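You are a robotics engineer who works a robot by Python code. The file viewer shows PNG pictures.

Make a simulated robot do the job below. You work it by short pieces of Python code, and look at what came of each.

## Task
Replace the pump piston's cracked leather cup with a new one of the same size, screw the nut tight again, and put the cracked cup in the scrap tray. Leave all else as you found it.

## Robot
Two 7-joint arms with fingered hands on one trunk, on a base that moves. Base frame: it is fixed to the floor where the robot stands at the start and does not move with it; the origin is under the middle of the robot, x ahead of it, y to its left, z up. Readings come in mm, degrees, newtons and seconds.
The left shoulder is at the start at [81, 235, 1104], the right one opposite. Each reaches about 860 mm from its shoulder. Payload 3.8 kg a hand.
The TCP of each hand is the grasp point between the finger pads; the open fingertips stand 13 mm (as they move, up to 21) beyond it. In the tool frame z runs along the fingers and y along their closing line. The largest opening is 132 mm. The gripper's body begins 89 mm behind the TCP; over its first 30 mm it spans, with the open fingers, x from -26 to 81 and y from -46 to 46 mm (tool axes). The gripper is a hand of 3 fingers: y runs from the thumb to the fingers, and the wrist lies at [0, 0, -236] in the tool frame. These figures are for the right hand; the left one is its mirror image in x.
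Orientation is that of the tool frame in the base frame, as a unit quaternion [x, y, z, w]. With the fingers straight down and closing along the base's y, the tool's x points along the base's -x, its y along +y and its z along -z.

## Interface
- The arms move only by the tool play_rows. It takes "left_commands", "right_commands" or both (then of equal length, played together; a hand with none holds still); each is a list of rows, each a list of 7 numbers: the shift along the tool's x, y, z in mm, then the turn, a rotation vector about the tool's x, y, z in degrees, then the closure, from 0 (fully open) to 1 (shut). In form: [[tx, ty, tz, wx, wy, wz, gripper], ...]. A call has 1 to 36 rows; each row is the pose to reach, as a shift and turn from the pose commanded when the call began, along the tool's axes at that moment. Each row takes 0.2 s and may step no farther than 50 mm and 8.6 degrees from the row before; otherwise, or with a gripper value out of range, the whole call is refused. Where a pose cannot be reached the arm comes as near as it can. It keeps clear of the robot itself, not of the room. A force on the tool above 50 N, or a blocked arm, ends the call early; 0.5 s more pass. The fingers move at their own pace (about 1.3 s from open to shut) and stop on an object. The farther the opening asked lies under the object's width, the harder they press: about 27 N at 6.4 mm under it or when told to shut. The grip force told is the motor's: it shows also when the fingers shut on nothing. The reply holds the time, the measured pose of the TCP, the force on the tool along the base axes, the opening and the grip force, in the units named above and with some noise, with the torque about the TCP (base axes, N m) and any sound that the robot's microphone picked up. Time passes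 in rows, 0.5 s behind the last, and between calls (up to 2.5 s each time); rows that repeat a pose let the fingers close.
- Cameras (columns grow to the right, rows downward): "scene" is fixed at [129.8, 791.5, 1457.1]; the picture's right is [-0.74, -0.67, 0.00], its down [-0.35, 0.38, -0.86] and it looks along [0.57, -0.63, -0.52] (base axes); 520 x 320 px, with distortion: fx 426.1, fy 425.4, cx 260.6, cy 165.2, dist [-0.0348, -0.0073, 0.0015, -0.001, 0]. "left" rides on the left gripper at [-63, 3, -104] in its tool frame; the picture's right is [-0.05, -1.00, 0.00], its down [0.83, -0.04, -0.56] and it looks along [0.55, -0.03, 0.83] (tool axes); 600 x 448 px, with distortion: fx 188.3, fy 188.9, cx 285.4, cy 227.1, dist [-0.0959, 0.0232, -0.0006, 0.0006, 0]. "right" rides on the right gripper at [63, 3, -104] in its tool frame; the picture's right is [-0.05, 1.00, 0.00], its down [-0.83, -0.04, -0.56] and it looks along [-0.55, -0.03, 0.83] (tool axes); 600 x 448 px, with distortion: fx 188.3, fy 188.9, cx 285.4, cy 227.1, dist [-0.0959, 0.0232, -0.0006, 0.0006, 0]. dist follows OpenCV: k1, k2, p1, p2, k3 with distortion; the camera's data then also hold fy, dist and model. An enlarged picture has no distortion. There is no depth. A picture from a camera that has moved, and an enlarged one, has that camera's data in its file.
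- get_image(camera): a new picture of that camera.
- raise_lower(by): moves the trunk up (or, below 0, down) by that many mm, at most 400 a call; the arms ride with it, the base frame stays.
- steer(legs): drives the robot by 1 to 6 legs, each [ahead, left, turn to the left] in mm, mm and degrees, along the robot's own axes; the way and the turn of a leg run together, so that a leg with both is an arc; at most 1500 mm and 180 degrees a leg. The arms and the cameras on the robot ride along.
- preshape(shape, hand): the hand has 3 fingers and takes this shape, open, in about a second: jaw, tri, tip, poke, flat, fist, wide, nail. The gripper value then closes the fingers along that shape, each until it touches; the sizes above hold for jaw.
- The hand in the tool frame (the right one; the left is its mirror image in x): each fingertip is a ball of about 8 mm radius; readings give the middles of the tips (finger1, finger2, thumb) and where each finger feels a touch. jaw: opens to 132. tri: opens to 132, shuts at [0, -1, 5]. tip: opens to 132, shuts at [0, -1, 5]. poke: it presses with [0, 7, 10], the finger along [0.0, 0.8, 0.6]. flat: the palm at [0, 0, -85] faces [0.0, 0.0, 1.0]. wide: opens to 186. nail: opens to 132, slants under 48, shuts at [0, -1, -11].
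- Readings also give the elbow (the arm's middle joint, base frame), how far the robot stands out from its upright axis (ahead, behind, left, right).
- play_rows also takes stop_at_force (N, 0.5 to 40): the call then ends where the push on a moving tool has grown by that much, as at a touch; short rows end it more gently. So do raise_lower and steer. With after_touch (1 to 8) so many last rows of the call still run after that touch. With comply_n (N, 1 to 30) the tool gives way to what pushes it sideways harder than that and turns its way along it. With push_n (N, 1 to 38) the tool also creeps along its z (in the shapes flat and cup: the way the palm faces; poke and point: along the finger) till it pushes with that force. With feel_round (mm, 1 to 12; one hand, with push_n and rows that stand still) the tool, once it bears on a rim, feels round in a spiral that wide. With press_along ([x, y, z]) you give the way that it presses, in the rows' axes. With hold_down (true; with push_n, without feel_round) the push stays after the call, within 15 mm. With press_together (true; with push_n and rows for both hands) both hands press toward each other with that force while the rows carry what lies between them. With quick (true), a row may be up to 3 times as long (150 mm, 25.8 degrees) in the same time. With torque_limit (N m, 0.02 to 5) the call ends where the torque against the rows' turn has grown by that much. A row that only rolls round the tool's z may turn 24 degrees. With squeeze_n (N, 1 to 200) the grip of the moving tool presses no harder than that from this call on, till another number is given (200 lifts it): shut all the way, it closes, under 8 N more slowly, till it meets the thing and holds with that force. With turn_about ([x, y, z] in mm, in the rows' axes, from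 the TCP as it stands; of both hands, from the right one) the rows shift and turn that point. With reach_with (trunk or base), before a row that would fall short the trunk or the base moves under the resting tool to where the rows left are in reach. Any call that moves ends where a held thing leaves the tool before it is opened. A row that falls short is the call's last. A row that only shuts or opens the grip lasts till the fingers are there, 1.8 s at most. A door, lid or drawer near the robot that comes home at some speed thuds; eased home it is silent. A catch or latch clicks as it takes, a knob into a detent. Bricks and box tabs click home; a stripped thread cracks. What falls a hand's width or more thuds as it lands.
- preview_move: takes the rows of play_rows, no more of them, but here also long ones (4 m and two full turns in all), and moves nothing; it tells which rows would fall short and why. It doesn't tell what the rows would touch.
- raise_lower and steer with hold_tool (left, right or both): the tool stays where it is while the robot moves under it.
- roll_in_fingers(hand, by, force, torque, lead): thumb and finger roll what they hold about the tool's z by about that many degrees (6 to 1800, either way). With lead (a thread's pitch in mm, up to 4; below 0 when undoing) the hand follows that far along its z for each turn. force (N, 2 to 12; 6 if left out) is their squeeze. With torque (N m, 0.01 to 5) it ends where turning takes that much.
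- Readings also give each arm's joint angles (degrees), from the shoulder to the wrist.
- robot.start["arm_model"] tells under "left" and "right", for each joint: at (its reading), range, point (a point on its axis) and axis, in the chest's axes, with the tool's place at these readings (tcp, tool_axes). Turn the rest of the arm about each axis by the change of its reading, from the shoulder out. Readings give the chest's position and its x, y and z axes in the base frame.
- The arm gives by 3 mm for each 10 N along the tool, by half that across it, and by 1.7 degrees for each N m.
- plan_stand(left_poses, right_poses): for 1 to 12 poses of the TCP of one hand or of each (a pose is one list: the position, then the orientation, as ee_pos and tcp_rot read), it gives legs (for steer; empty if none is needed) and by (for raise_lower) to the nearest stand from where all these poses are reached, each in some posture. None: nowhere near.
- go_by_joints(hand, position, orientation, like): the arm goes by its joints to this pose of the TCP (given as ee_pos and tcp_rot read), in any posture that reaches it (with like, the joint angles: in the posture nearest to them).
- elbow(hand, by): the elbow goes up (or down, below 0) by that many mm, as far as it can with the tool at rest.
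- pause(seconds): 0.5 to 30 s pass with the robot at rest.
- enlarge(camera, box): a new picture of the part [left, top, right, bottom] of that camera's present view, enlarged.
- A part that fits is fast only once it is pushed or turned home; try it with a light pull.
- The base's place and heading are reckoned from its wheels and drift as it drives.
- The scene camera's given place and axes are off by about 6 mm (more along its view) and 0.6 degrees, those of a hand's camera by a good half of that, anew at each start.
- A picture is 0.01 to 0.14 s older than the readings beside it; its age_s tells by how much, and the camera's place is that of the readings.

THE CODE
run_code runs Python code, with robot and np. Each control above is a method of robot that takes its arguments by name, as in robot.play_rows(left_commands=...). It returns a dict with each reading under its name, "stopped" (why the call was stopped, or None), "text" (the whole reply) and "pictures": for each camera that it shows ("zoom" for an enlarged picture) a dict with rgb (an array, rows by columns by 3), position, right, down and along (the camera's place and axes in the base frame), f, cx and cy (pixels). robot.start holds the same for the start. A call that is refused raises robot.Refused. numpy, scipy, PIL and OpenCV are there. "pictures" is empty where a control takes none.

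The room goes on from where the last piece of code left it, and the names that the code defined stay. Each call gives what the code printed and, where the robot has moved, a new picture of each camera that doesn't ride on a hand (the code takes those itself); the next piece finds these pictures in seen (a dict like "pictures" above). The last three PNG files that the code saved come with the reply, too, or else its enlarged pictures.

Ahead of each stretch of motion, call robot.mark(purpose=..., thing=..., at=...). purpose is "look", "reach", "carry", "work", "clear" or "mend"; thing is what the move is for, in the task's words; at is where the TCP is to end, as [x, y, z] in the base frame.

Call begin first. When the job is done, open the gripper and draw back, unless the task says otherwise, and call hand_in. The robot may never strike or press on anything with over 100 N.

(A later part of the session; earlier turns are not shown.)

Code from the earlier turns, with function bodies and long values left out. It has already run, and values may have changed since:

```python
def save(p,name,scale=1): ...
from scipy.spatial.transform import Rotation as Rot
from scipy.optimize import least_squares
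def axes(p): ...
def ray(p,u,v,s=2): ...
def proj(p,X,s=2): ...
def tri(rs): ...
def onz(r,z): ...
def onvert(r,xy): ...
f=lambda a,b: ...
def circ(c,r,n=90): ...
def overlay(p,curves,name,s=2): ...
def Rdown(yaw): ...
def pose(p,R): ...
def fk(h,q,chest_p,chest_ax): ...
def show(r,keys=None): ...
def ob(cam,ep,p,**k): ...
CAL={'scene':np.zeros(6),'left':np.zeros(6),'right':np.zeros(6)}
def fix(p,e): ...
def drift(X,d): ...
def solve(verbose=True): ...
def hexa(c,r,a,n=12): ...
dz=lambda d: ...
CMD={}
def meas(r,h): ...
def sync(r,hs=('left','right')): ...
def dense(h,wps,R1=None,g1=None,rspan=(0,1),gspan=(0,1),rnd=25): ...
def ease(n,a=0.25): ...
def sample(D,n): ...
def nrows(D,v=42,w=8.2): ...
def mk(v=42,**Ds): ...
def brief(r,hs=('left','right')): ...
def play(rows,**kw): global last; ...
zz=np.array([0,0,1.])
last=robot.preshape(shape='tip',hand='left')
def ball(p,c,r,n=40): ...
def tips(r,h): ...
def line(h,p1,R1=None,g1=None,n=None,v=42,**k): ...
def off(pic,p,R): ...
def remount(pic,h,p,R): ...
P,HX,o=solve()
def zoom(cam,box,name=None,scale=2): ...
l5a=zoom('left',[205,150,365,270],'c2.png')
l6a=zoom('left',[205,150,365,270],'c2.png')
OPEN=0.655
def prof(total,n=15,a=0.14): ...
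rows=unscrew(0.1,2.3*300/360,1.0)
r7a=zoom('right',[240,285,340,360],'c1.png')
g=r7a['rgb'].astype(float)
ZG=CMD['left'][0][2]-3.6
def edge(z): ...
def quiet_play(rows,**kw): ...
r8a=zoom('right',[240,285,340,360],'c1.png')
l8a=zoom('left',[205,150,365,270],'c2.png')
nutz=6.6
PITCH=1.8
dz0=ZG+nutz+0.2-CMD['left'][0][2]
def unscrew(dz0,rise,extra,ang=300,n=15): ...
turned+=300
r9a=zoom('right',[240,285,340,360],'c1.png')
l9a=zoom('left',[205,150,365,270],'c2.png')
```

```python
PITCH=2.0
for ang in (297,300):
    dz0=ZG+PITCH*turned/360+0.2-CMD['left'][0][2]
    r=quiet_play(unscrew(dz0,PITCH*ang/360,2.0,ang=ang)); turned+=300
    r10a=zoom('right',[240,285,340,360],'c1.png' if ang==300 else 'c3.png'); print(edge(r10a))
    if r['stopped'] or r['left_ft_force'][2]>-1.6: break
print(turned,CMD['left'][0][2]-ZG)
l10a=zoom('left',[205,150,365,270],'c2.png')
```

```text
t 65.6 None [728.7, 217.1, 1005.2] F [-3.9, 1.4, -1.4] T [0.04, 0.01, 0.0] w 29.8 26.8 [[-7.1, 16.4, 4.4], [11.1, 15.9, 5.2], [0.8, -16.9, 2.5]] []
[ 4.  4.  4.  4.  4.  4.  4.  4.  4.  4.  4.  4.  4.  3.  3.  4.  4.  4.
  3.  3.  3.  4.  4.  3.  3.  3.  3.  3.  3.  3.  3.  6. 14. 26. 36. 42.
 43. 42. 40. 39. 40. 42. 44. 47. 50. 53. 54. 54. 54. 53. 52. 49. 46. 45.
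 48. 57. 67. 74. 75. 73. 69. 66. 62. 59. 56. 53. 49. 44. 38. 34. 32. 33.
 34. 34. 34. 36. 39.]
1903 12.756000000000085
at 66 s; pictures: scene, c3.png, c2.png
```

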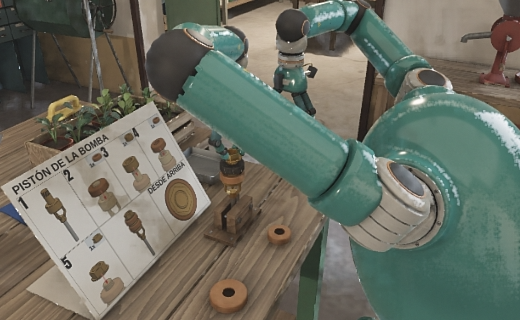

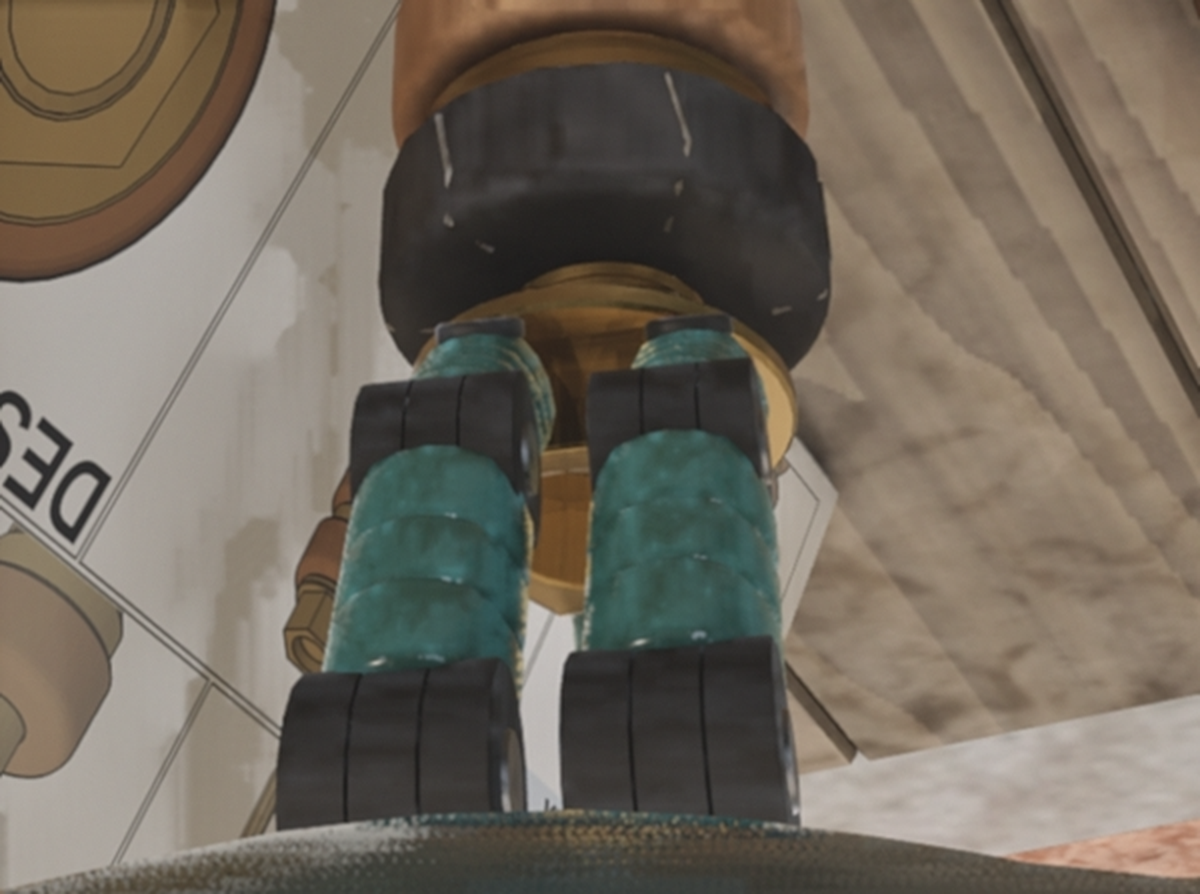

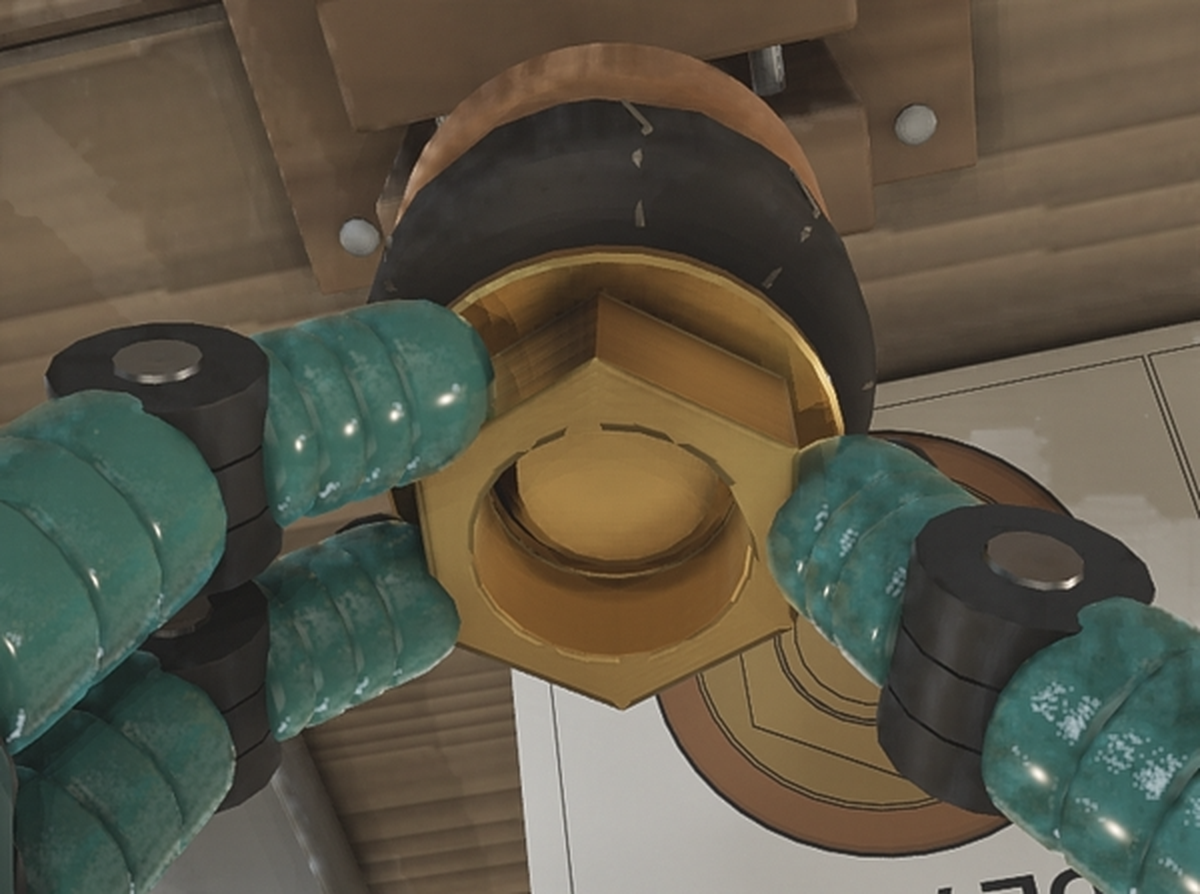

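```python
def withpose(pic,h,p,R):
    q=dict(pic); remount(q,h,p,R); return fix(q,CAL[h])
pc,Rc=CMD['left']; print(pc,Rc.as_quat(),(Rc*Rdown(0).inv()).as_rotvec(degrees=True))
N=P['N'].copy()
q=withpose(l10a,'left',pc,Rc)
print(proj(q,[P['sA'],P['sD']]))
overlay(q,[circ(N+[0,0,-32],28),circ(N+[0,0,-58],28),circ(N+[0,0,-2.5],10),circ(P['sA'],4),circ(P['sD'],4)],'c1.png')
q6=withpose(l6a,'left',np.r_[pc[:2],ZG+.58],Rc); print(proj(q6,[P['sA'],P['sD']]))
overlay(q6,[circ(N+[0,0,-32],28),circ(N+[0,0,-58],28),circ(N+[0,0,-2.5],10),circ(P['sA'],4),circ(P['sD'],4)],'c2.png')
def nutfit(pic,top,bot):
    q=withpose(pic,'left',np.zeros(3),Rot.identity())
    def res(x):
        Rn=Rot.from_rotvec(x[3:],degrees=True); r=[]
        V=lambda k,z:x[:3]+Rn.apply([-19.45*np.cos(np.radians(60*k)),-19.45*np.sin(np.radians(60*k)),z])
        for k,uv in top.items(): r+=list(proj(q,V(k,0))[0]-uv)
        for k,uv in bot.items(): r+=list(proj(q,V(k,12.5))[0]-uv)
        return r
    o=least_squares(res,[0,0,2,0,0,0]); return o.x,np.round(o.fun,1)
print('l5',nutfit(l5a,{0:(630,331),1:(817,448),2:(790,628),3:(606,703),4:(427,615),5:(425,428)},{0:(629,272)}))
print('l6',nutfit(l6a,{0:(638,332),1:(822,452),3:(599,705),4:(424,609),5:(428,423)},{0:(636,271)}))
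print('l8',nutfit(l8a,{0:(667,353),1:(822,497),2:(756,672),3:(560,712),4:(406,595),5:(441,408)},{0:(666,294)}))
print('l9',nutfit(l9a,{0:(606,352),1:(801,457),3:(604,717),4:(426,635),5:(410,453)},{0:(606,289)}))
print('l10',nutfit(l10a,{0:(597,358),1:(798,449),3:(623,710)},{0:(600,291),1:(786,377)}))
print(fk('left',last['left_joint angles'],np.array(last['chest position']),last['chest axes'])[0],last['left_joint angles'],last['chest position'])
```

```text
[ 727.9  217.1 1005.4] [-1. -0.  0.  0.] [  -0.    0. -178.]
[[926.1 120.2]
 [368.  231.7]]
[[938.  136.3]
 [360.1 251. ]]
l5 (array([-0.8,  1.6,  1.4,  0.2, -0.7, -0.2]), array([-0.2,  0.5,  2.2, -1.5, -0.1,  1.4, -1.5, -0.5,  1.7, -1.1, -0.8,
        0. , -1.4,  1.1]))
l6 (array([-1.2,  1.6,  0.8,  0.4, -0.7,  1.6]), array([-0.2, -0.8,  1.5,  0.5, -0.6, -1.4,  0.7,  0.8, -0.9, -0.7, -0.6,
        1.6]))
l8 (array([ 0.4,  2.2,  0.9,  2.1,  0.2, 10.7]), array([-1.1, -1. ,  1.6,  1.2,  0.5, -0.8, -0.1,  0.1, -1.1, -1. ,  1.2,
        0.6, -1. ,  0.9]))
l9 (array([ 0.9,  2.5,  1.4,  0.7, -0.9, -3. ]), array([-0.2, -0.9,  0.8, -0.5,  0.2, -1.2, -0.8, -0. , -0.9,  0.7,  0.9,
        1.9]))
l10 (array([ 1.5,  1.9,  2.3,  1.1, -3.2, -6.9]), array([-0.8, -0.7,  1.8, -0.2, -0.1, -1.2, -1.2,  0.6,  0.3,  1.5]))
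[ 728.   218.  1004.5] [144.4, 47.7, -97.6, 102.0, -58.5, 77.7, 152.8] [347.9, 90.3, 1098.1]
at 66 s; pictures: c1.png, c2.png
```

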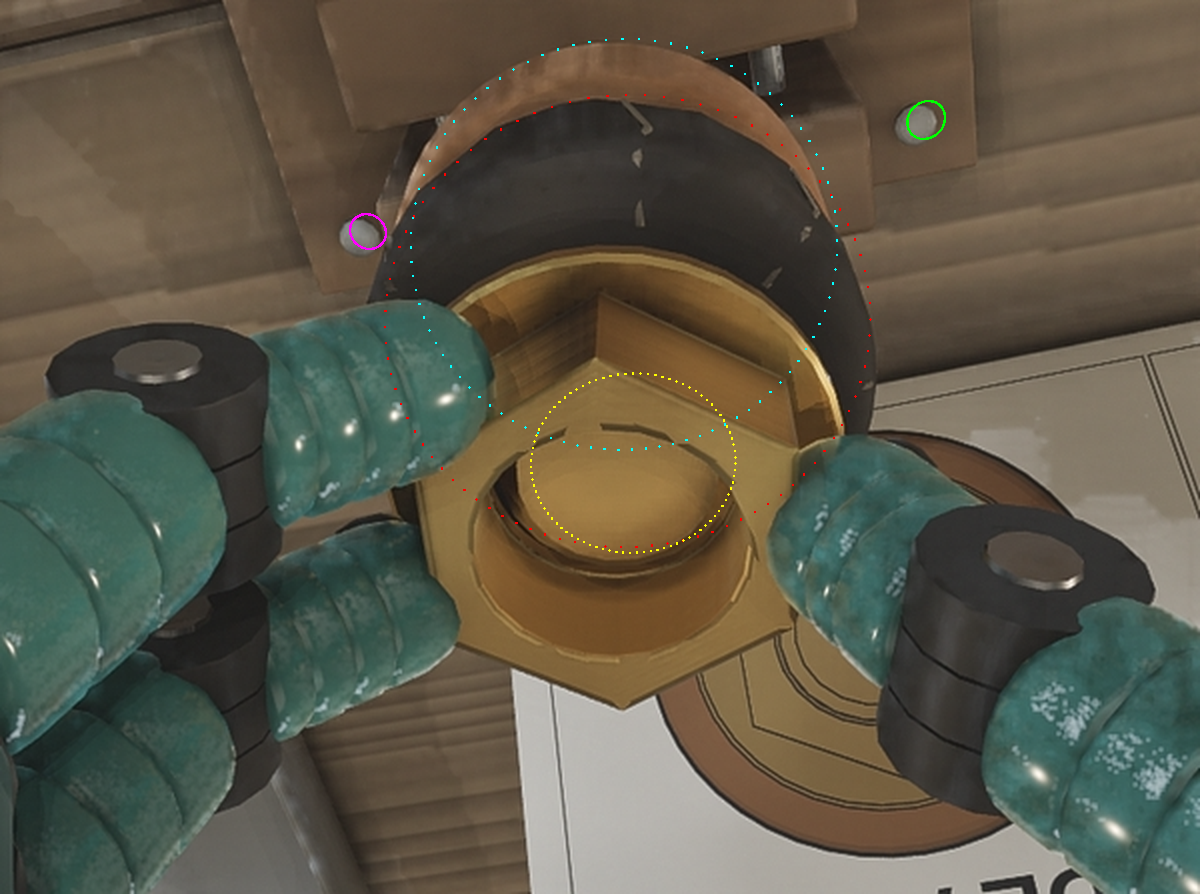

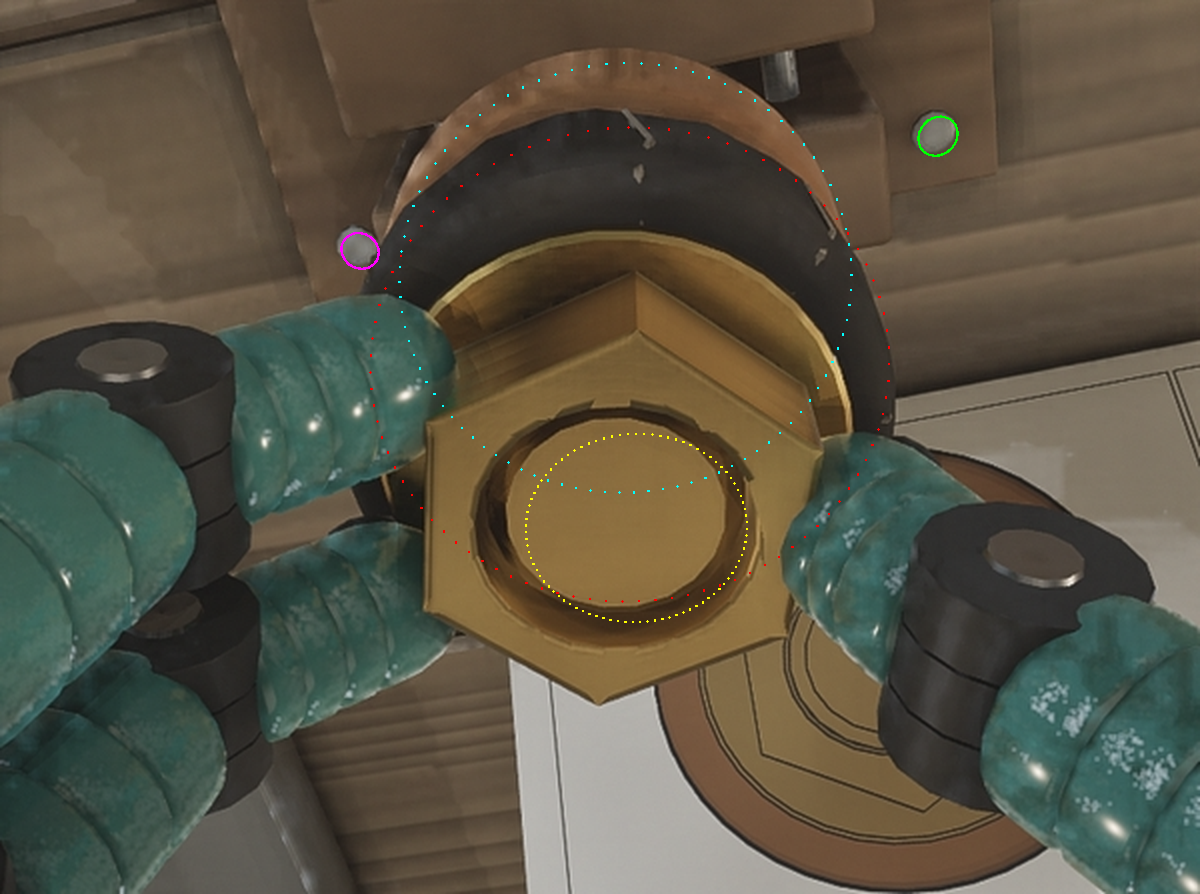

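```python
robot.mark(purpose='mend',thing='nut: take it deeper by its flats',at=[728,217,999])
rows=[[0.2,0,1.6,0,0,0,1.0],[0.4,-0.2,3.0,0,0,0,1.0],[0.4,-0.3,3.4,0,0,0,0.70],[0.4,-0.3,4.8,0,0,-4,0.68],[0.4,-0.3,6.4,0,0,-7,0.68]]
play({'left_commands':rows})
r11a=zoom('right',[240,285,340,360],'c1.png')
l11a=zoom('left',[205,150,365,270],'c2.png'); print(CMD['left'][0][2]-ZG)
```

```text
t 67.7 stopped: None
  left_ee_pos: [727.8, 216.3, 999.3]
  left_tcp_rot: [0.997, 0.078, 0.002, 0.001]
  left_ft_force: [0.0, -0.3, -0.4]
  left_torque: [-0.01, -0.01, -0.02]
  left_grip_width: 42.9
  left_finger_force: 0.1
  left_shape: tip
  left_fingertips: [[-12.1, 29.3, 5.2], [12.1, 28.8, 5.2], [0.5, -30.0, 4.0]]
  left_joint angles: [144.6, 47.6, -98.8, 102.4, -58.7, 76.2, 159.4]
  left_elbow: [561.3, 460.1, 1291.3]
  left joints allow a turn about the tool's z of: [340.0, -30.0]
6.356000000000108
at 68 s; pictures: scene, c1.png, c2.png
```

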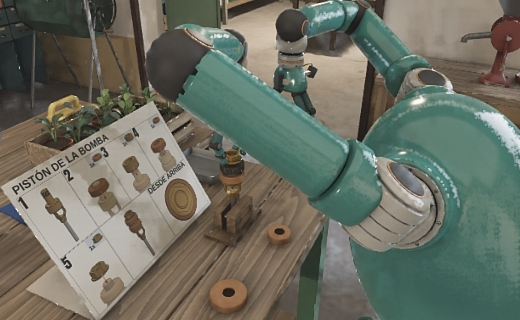

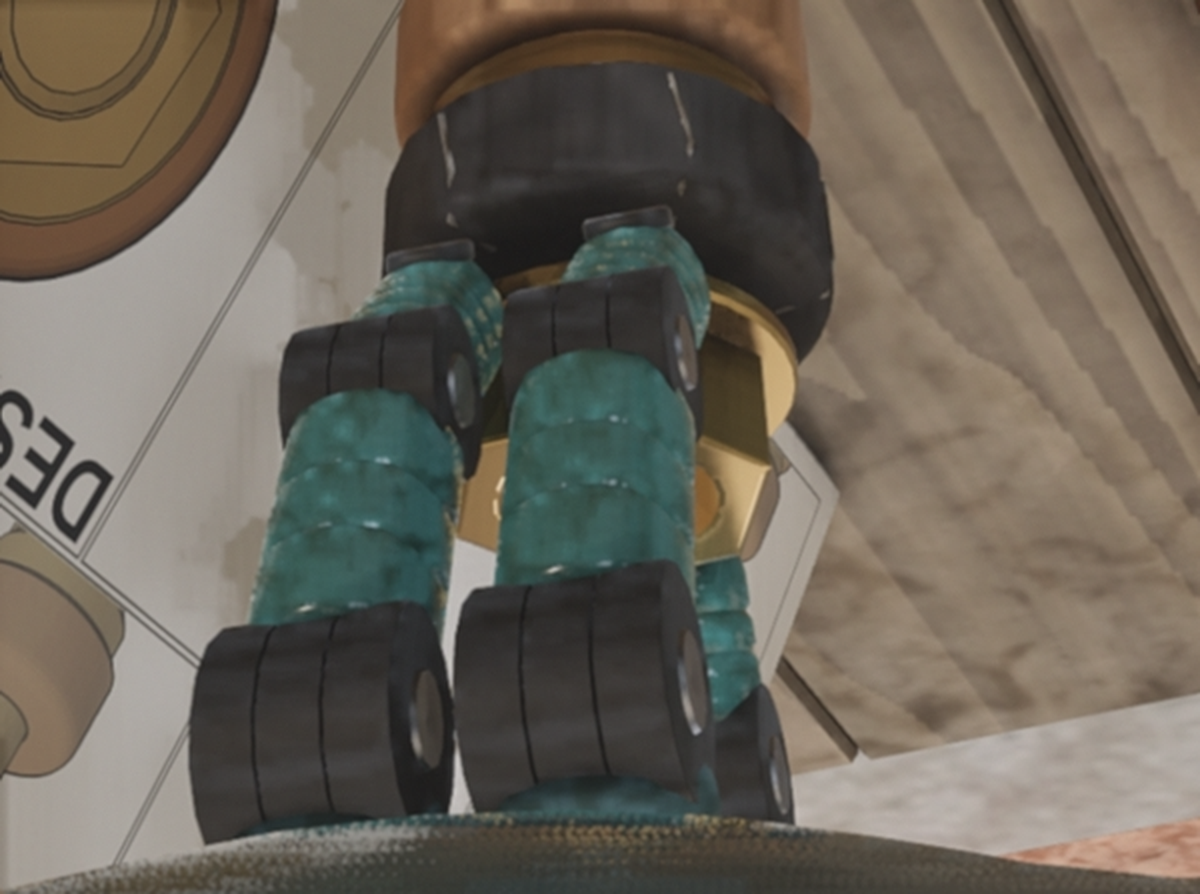

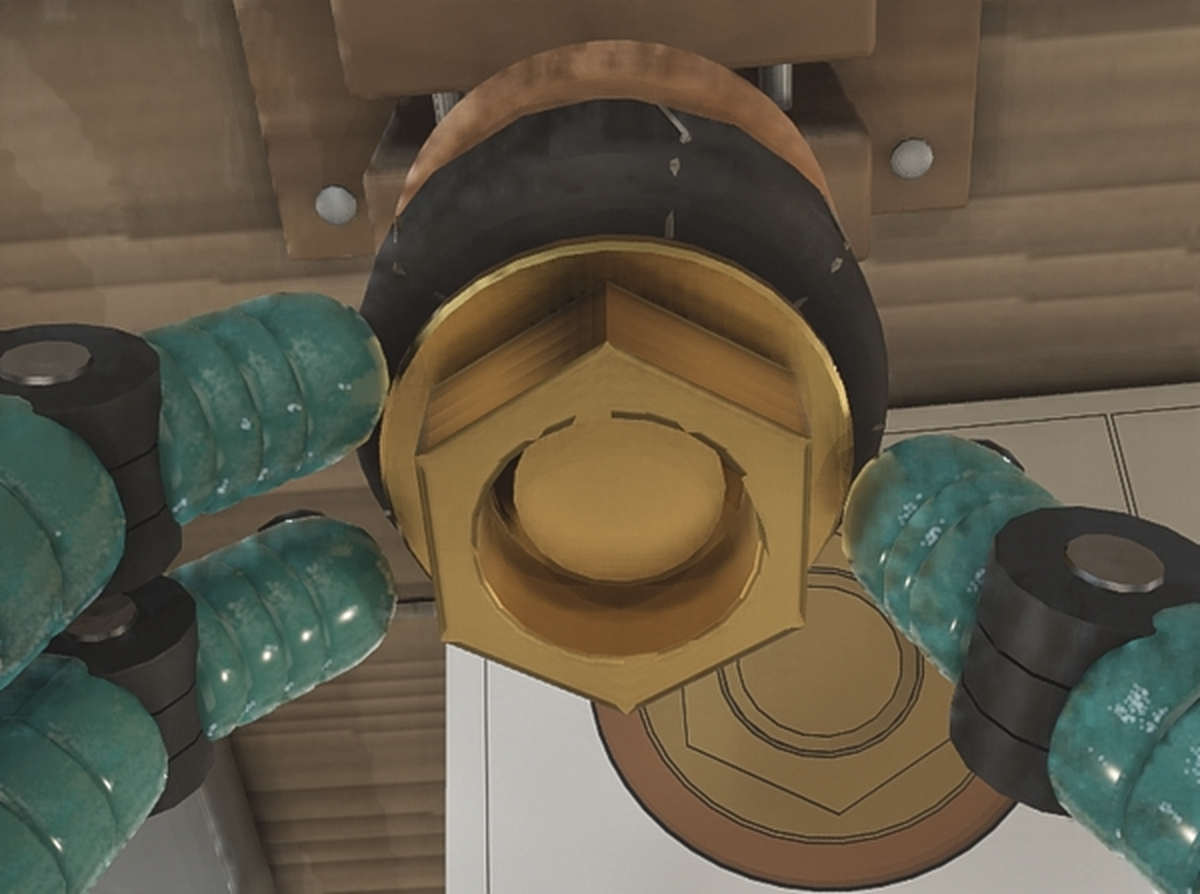

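```python
f11=nutfit(l11a,{0:(608,343),1:(808,437),2:(804,626),3:(627,714),4:(442,640),5:(417,455)},{0:(607,282)}); print(f11)
q=fix(r11a,CAL['right'])
for uv in [(772,466),(742,555),(457,538)]: print([np.round(np.linalg.norm((onz(ray(q,*uv),N[2]+h)-N)[:2]),1) for h in (4,5,6,7,8)])
```

```text
(array([-0. ,  1.4,  1. ,  0.3,  0.3, -6.1]), array([-1.1, -2. ,  2.5,  1.2, -0.4, -1.2, -0.4, -0.4,  0.3, -0.6, -0.8,
        0.6, -0.2,  2.3]))
[np.float64(20.1), np.float64(20.7), np.float64(21.4), np.float64(22.3), np.float64(23.3)]
[np.float64(20.3), np.float64(19.0), np.float64(17.8), np.float64(16.8), np.float64(16.0)]
[np.float64(19.0), np.float64(18.2), np.float64(17.6), np.float64(17.1), np.float64(16.9)]
at 68 s; pictures: none, as the robot has not moved
```

```python
robot.mark(purpose='work',thing='lift the nut off the stud',at=[728,217,1018])
rows=[[0,0,-0.1,0,0,-3.5,0.68],[0,0,-0.2,0,0,-6,0.68],[0,0,-0.2,0,0,-6,1.0],[0,0,-0.2,0,0,-6,1.0]]+[[0,0,-d,0,0,-6,1.0] for d in (1.5,4,8,13,18)]
play({'left_commands':rows},stop_at_force=8)
r12a=zoom('right',[240,285,340,360],'c1.png')
l12a=zoom('left',[205,150,365,270],'c2.png'); print(CMD['left'][0][2]-ZG)
```

```text
t 70.8 stopped: None
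  left_ee_pos: [728.3, 217.0, 1017.6]
  left_tcp_rot: [0.992, 0.129, 0.002, 0.001]
  left_ft_force: [1.3, 0.2, -1.2]
  left_torque: [0.06, -0.01, 0.03]
  left_grip_width: 29.4
  left_finger_force: 26.6
  left_shape: tip
  left_fingertips: [[-12.1, 22.3, 4.8], [11.8, 22.6, 5.0], [0.2, -21.6, 4.5]]
  left_touch: [[-9.4, 18.6, 8.1], [9.0, 18.9, 6.3], [0.1, -17.8, 5.1]]
  left_joint angles: [147.8, 47.9, -99.8, 101.3, -55.8, 77.2, 163.7]
  left_elbow: [553.0, 454.9, 1304.0]
  left joints allow a turn about the tool's z of: [350.0, -20.0]
24.35600000000011
at 71 s; pictures: scene, c1.png, c2.png
```

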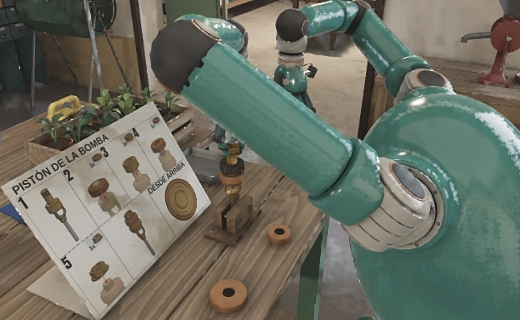

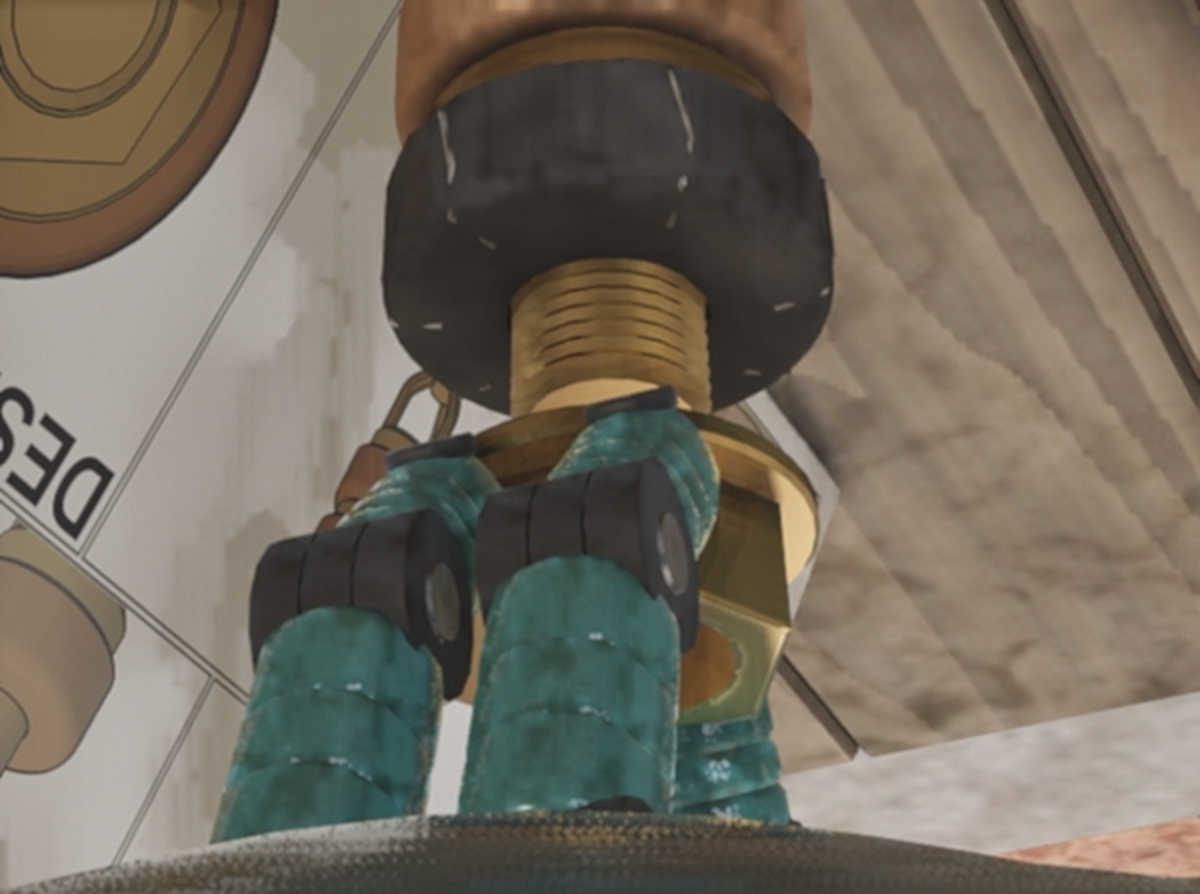

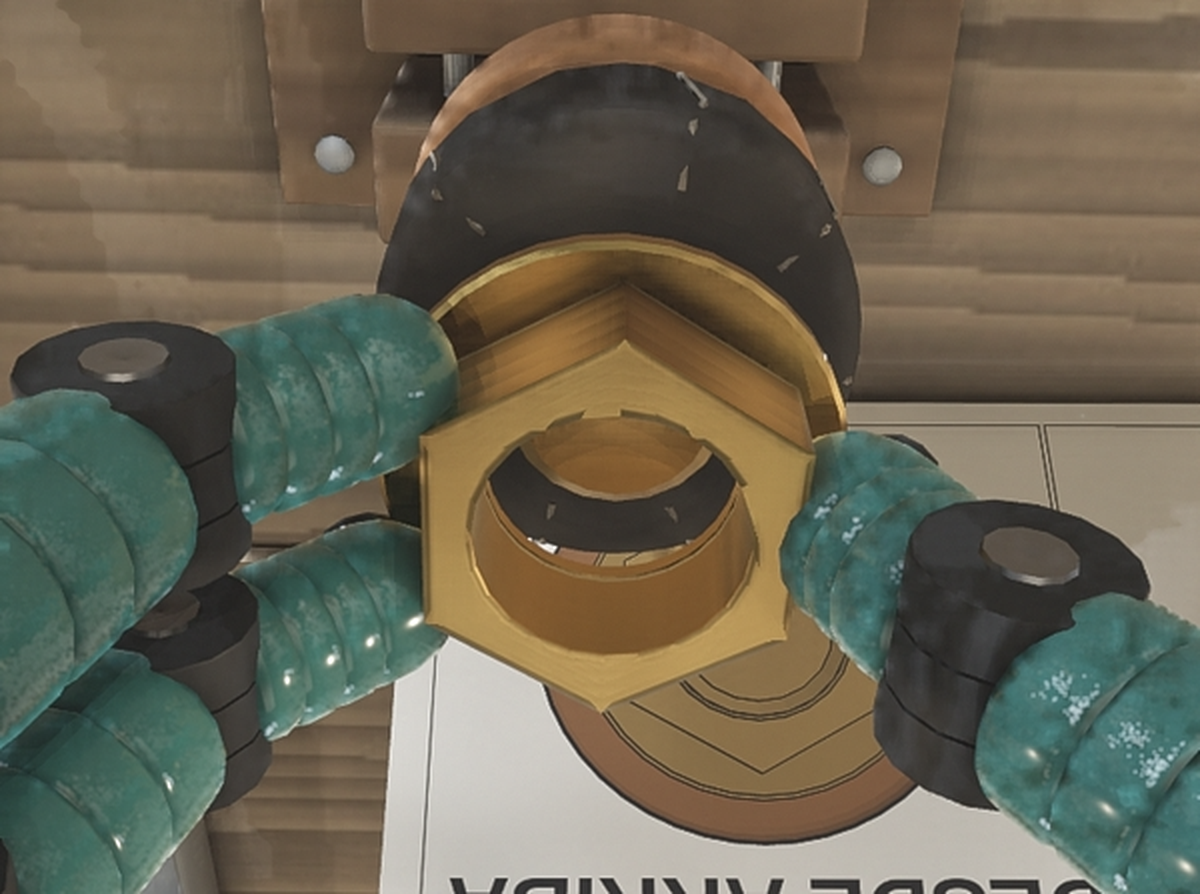

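```python
f12=nutfit(l12a,{0:(626,340),1:(813,454),2:(784,638),3:(604,712),4:(424,620),5:(419,436)},{0:(626,281)}); print(f12)
LUP=(CMD['left'][0].copy(),CMD['left'][1])
N=np.array([728.0,217.2,992.8])
LW=N+180*np.array([np.cos(np.radians(100)),np.sin(np.radians(100)),0])+30*zz
RG=N+[0,0,-19.5]
rows=mk(v=32,left=dense('left',[LW],Rdown(103)),right=dense('right',[RG],Rdown(85),0.42))
print(len(rows['left_commands'])); print(robot.preview_move(**rows)['text'])
robot.mark(purpose='reach',thing='cracked leather cup',at=RG.round(1).tolist())
play(rows)
r13a=zoom('right',[185,140,385,290],'c1.png')
l13a=zoom('left',[225,275,345,365],'c2.png')
```

```text
(array([-0.2,  1.9,  1.2,  0.9, -0.1, -0.3]), array([-1.4, -0.6,  1.5,  1. ,  2.1,  0.2, -3.1, -1.4,  1.2,  0.9,  1.2,
       -0.9, -1.6,  0.8]))
15
every row is in reach
left fingertips at the last pose, as now bent (base frame): [[673.0, 401.0, 1018.0], [677.0, 377.0, 1018.0], [718.0, 399.0, 1019.0]]
right fingertips at the last pose, as now bent (base frame): [[673.0, 210.0, 969.0], [675.0, 234.0, 969.0], [783.0, 213.0, 970.0]]
t 74.1 stopped: None
  left_ee_pos: [697.3, 394.3, 1023.2]
  left_tcp_rot: [0.784, -0.621, -0.001, 0.002]
  left_ft_force: [-0.5, 0.5, -1.9]
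  left_torque: [-0.03, 0.01, 0.01]
  left_grip_width: 29.4
  left_finger_force: 26.6
  left_shape: tip
  left_fingertips: [[-12.1, 22.3, 4.8], [11.8, 22.6, 5.0], [0.2, -21.6, 4.5]]
  left_touch: [[-9.0, 18.6, 7.5], [8.1, 19.0, 7.7], [0.7, -16.8, 5.2]]
  left_joint angles: [134.1, 75.6, -88.4, 109.3, -65.0, 90.8, 57.9]
  left_elbow: [467.3, 583.0, 1243.4]
  right_ee_pos: [726.1, 218.0, 974.9]
  right_tcp_rot: [-0.675, 0.737, -0.001, 0.001]
  right_ft_force: [-0.3, 0.0, -0.3]
  right_torque: [0.0, -0.03, 0.02]
  right_grip_width: 76.7
  right_finger_force: 0.1
  right_shape: jaw
  right_fingertips: [[12.2, 45.5, 4.7], [-12.3, 45.8, 5.5], [-0.1, -47.4, 3.4]]
  right_joint angles: [126.9, 41.5, -77.6, 100.2, -73.2, 89.5, 108.0]
  right_elbow: [764.9, -78.5, 1202.8]
  left joints allow a turn about the tool's z of: [230.0, -120.0]
  right joints allow a turn about the tool's z of: [100.0, -280.0]
at 74 s; pictures: scene, c1.png, c2.png
```

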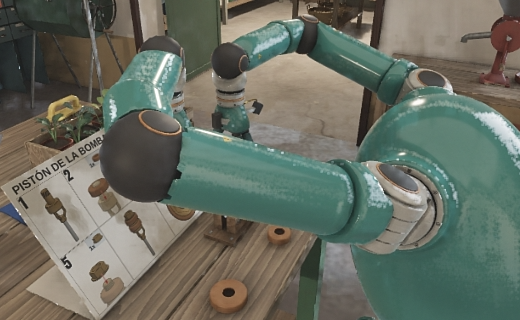

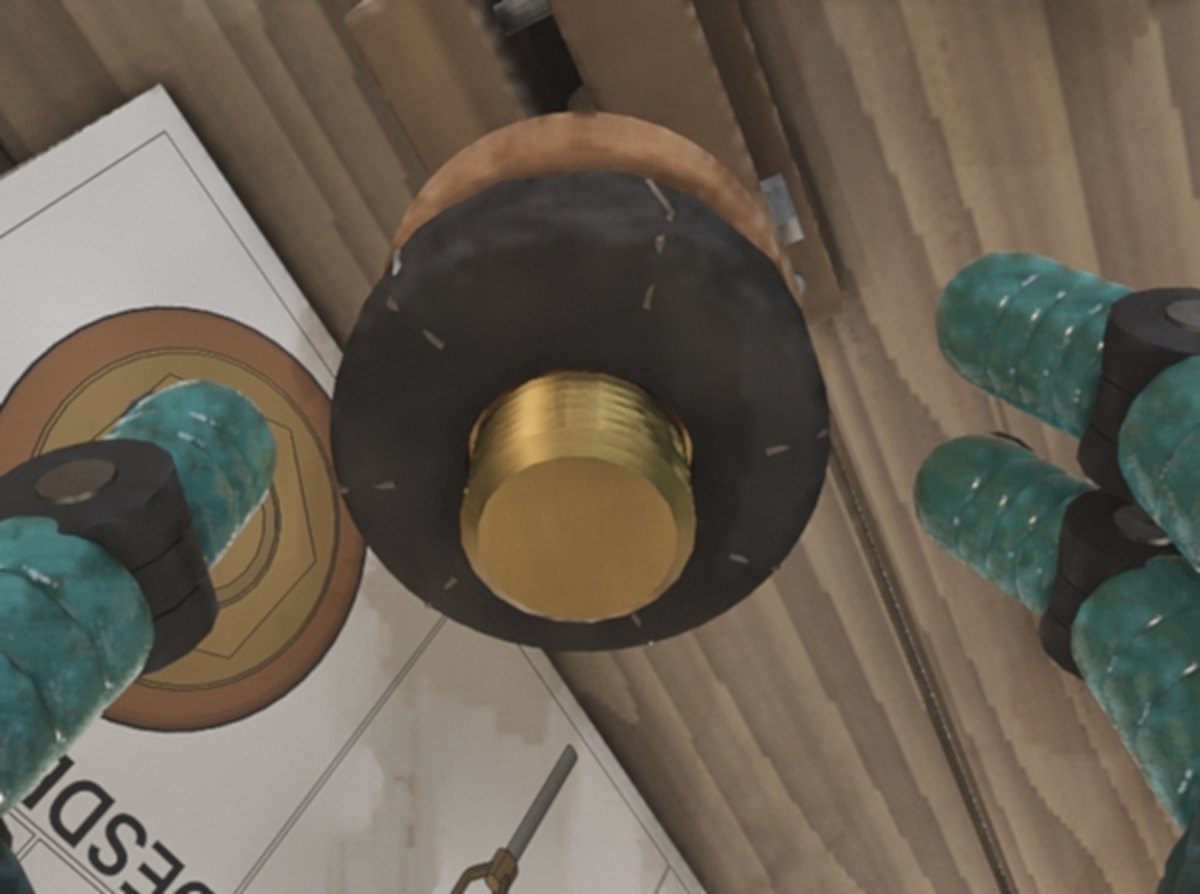

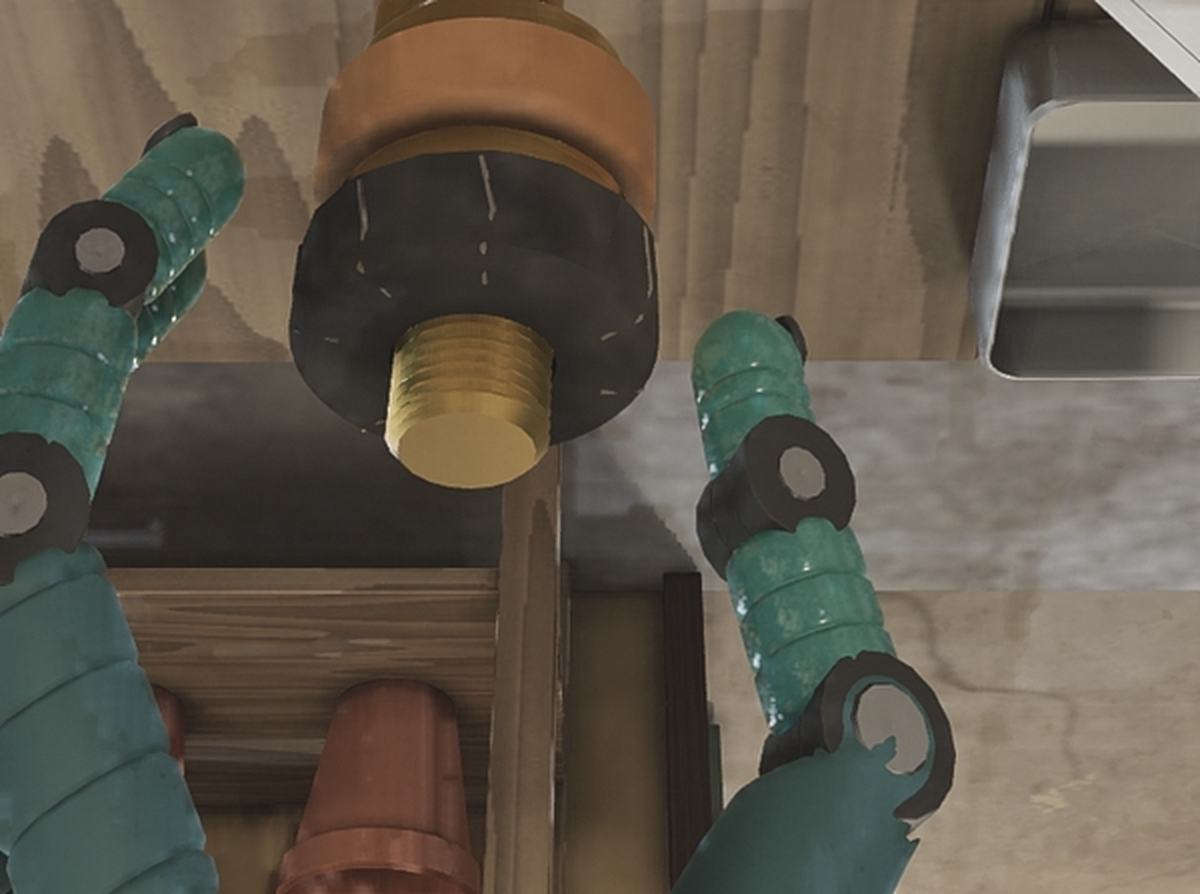

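```python
def tipsC(h):
    p,R=CMD[h]; return p+R.apply(np.array(last[h+'_fingertips']))
q=withpose(r13a,'right',*CMD['right'])
overlay(q,[circ(N+[0,0,-32],28),circ(N+[0,0,-19],28),circ(N+[0,0,-1.5],10)]+[ball(q,t,8) for t in tipsC('right')],'c1.png')
q2=withpose(l13a,'left',*CMD['left'])
overlay(q2,[circ(N+[0,0,-32],28),circ(N+[0,0,-19],28),circ(N+[0,0,-1.5],10)]+[ball(q2,t,8) for t in tipsC('right')],'c2.png')
def circfit(q,pts,r=None,z=None,x0=None):
    # horizontal circle through picture points; give radius or height
    def res(x):
        zz_=x[2] if z is None else z; rr=r if z is None else (x[2] if r is None else r)
        return [np.linalg.norm(onz(ray(q,*uv),zz_)[:2]-x[:2])-rr for uv in pts]
    o=least_squares(res,x0); return o.x,np.round(o.fun,2)
st_r=[(477,536),(578,457),(680,540),(580,619),(505,482),(652,484),(505,594),(652,597)]
st_l=[(398,450),(468,413),(538,452),(470,488)]
for z in (990,991,992,993): print(z,circfit(q,st_r,z=z,x0=[728,217,10])[0],circfit(q2,st_l,z=z,x0=[728,217,10])[0])
print(CMD['right'][0],fk('right',last['right_joint angles'],np.array(last['chest position']),last['chest axes'])[0])
```

```text
990 [728.8 214.9   9.8] [725.1 217.5   9.9]
991 [728.7 214.2   9.7] [724.7 219.2   9.9]
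992 [728.6 213.5   9.6] [724.3 221.    9.8]
993 [728.5 212.8   9.5] [724.  222.8   9.7]
[728.  217.2 973.3] [726.4 217.  974.2]
at 74 s; pictures: c1.png, c2.png
```

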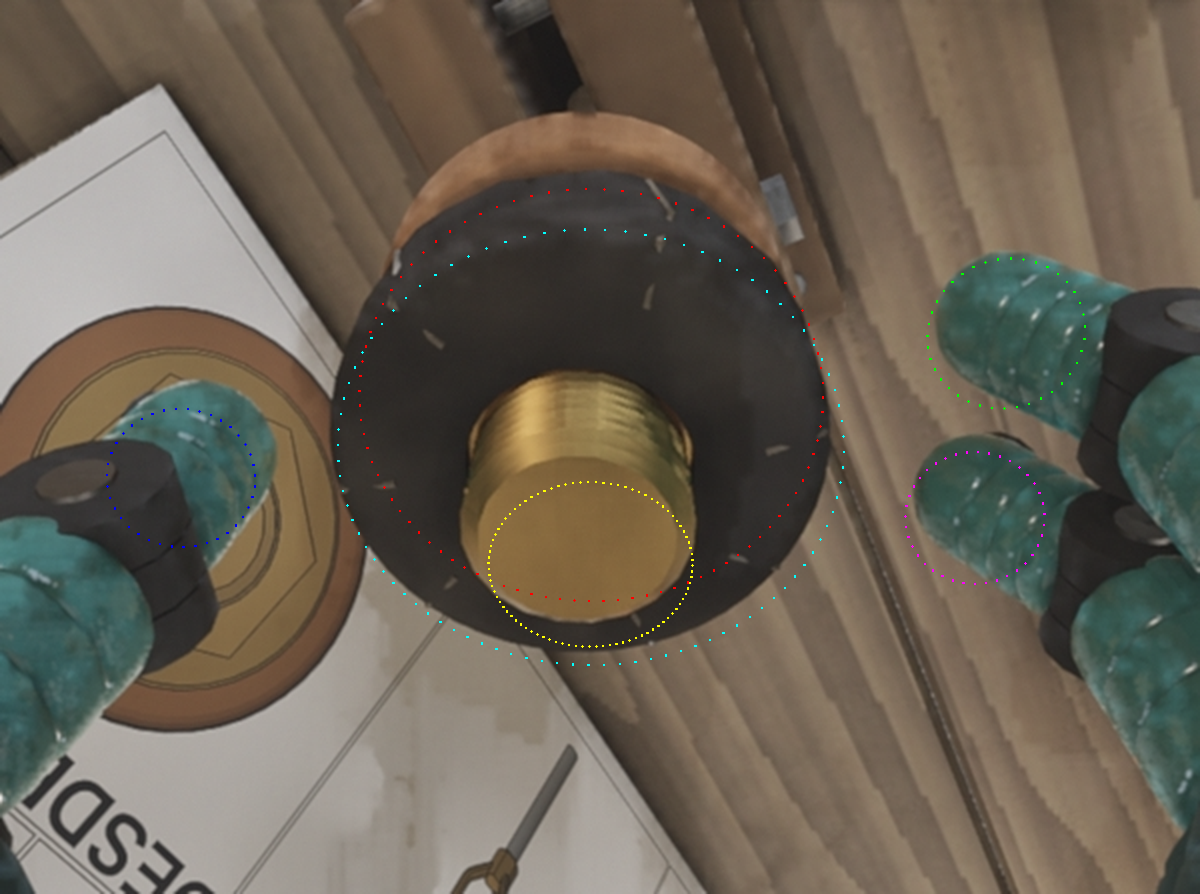

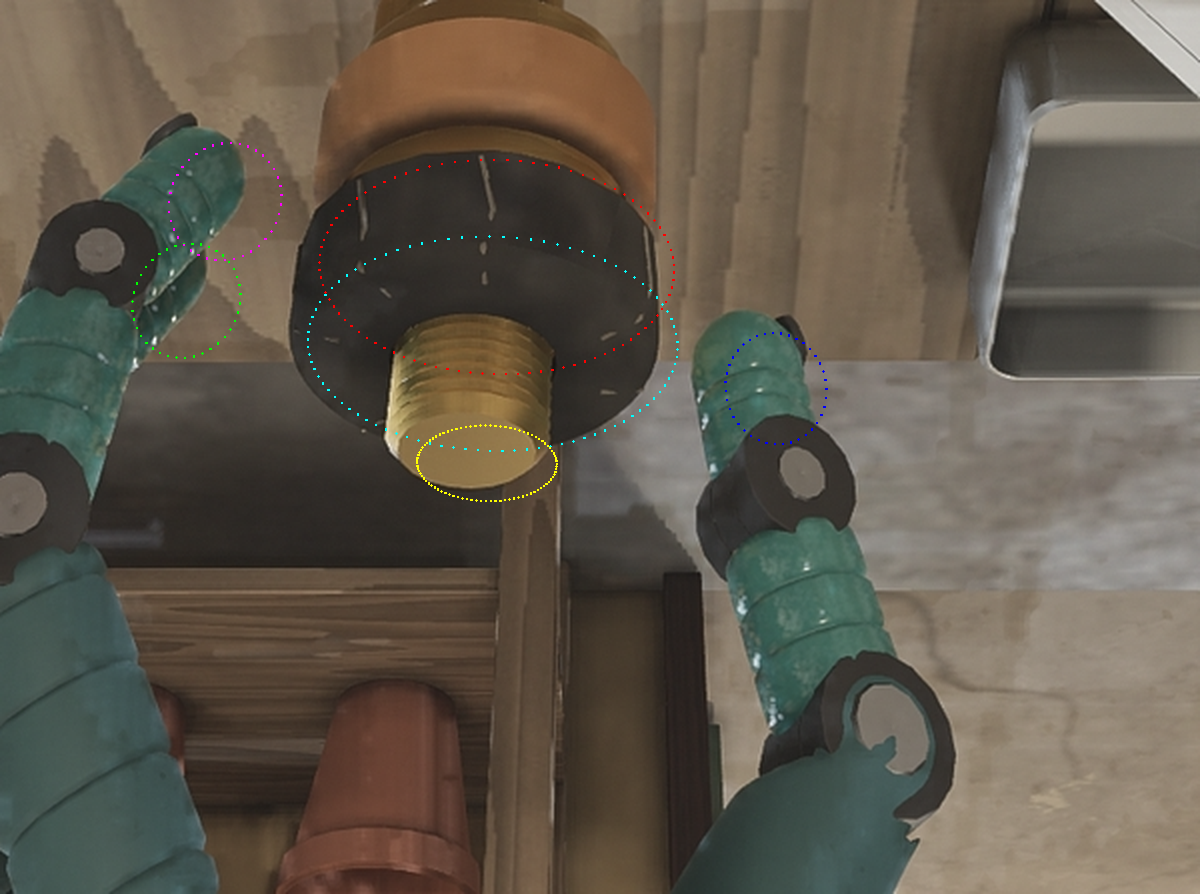

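```python
rows=[[0.3,-1.8,0,0,0,0,0.47],[0.5,-3.0,0,0,0,0,0.52],[0.5,-3.0,0,0,0,0,1.0],[0.5,-3.0,0,0,0,0,1.0]]
play({'right_commands':rows},squeeze_n=14)
r14a=zoom('right',[205,150,365,270],'c1.png')
l14a=zoom('left',[225,275,345,365],'c2.png')
RREF=(CMD['right'][0].copy(),CMD['right'][1]); print(RREF[0])
```

```text
t 76.0 stopped: None
  right_ee_pos: [730.8, 216.5, 975.4]
  right_tcp_rot: [-0.675, 0.737, -0.001, 0.001]
  right_ft_force: [0.4, -0.2, 0.6]
  right_mean force: [-0.01, 0.2, -0.23]
  right_torque: [0.0, -0.01, 0.01]
  right_grip_width: 50.0
  right_finger_force: 13.4
  right_shape: jaw
  right_fingertips: [[12.6, 34.1, 5.5], [-12.6, 33.7, 4.9], [-0.1, -32.3, 3.5]]
  right_touch: [[11.8, 28.3, 5.1], [-10.4, 28.3, 4.5], [-0.1, -25.7, 4.1]]
  right_joint angles: [126.8, 41.8, -77.6, 99.8, -73.3, 89.6, 107.3]
  right_elbow: [765.1, -78.3, 1201.3]
  right joints allow a turn about the tool's z of: [70.0, -280.0]
[730.9 216.4 973.3]
at 76 s; pictures: scene, c1.png, c2.png
```

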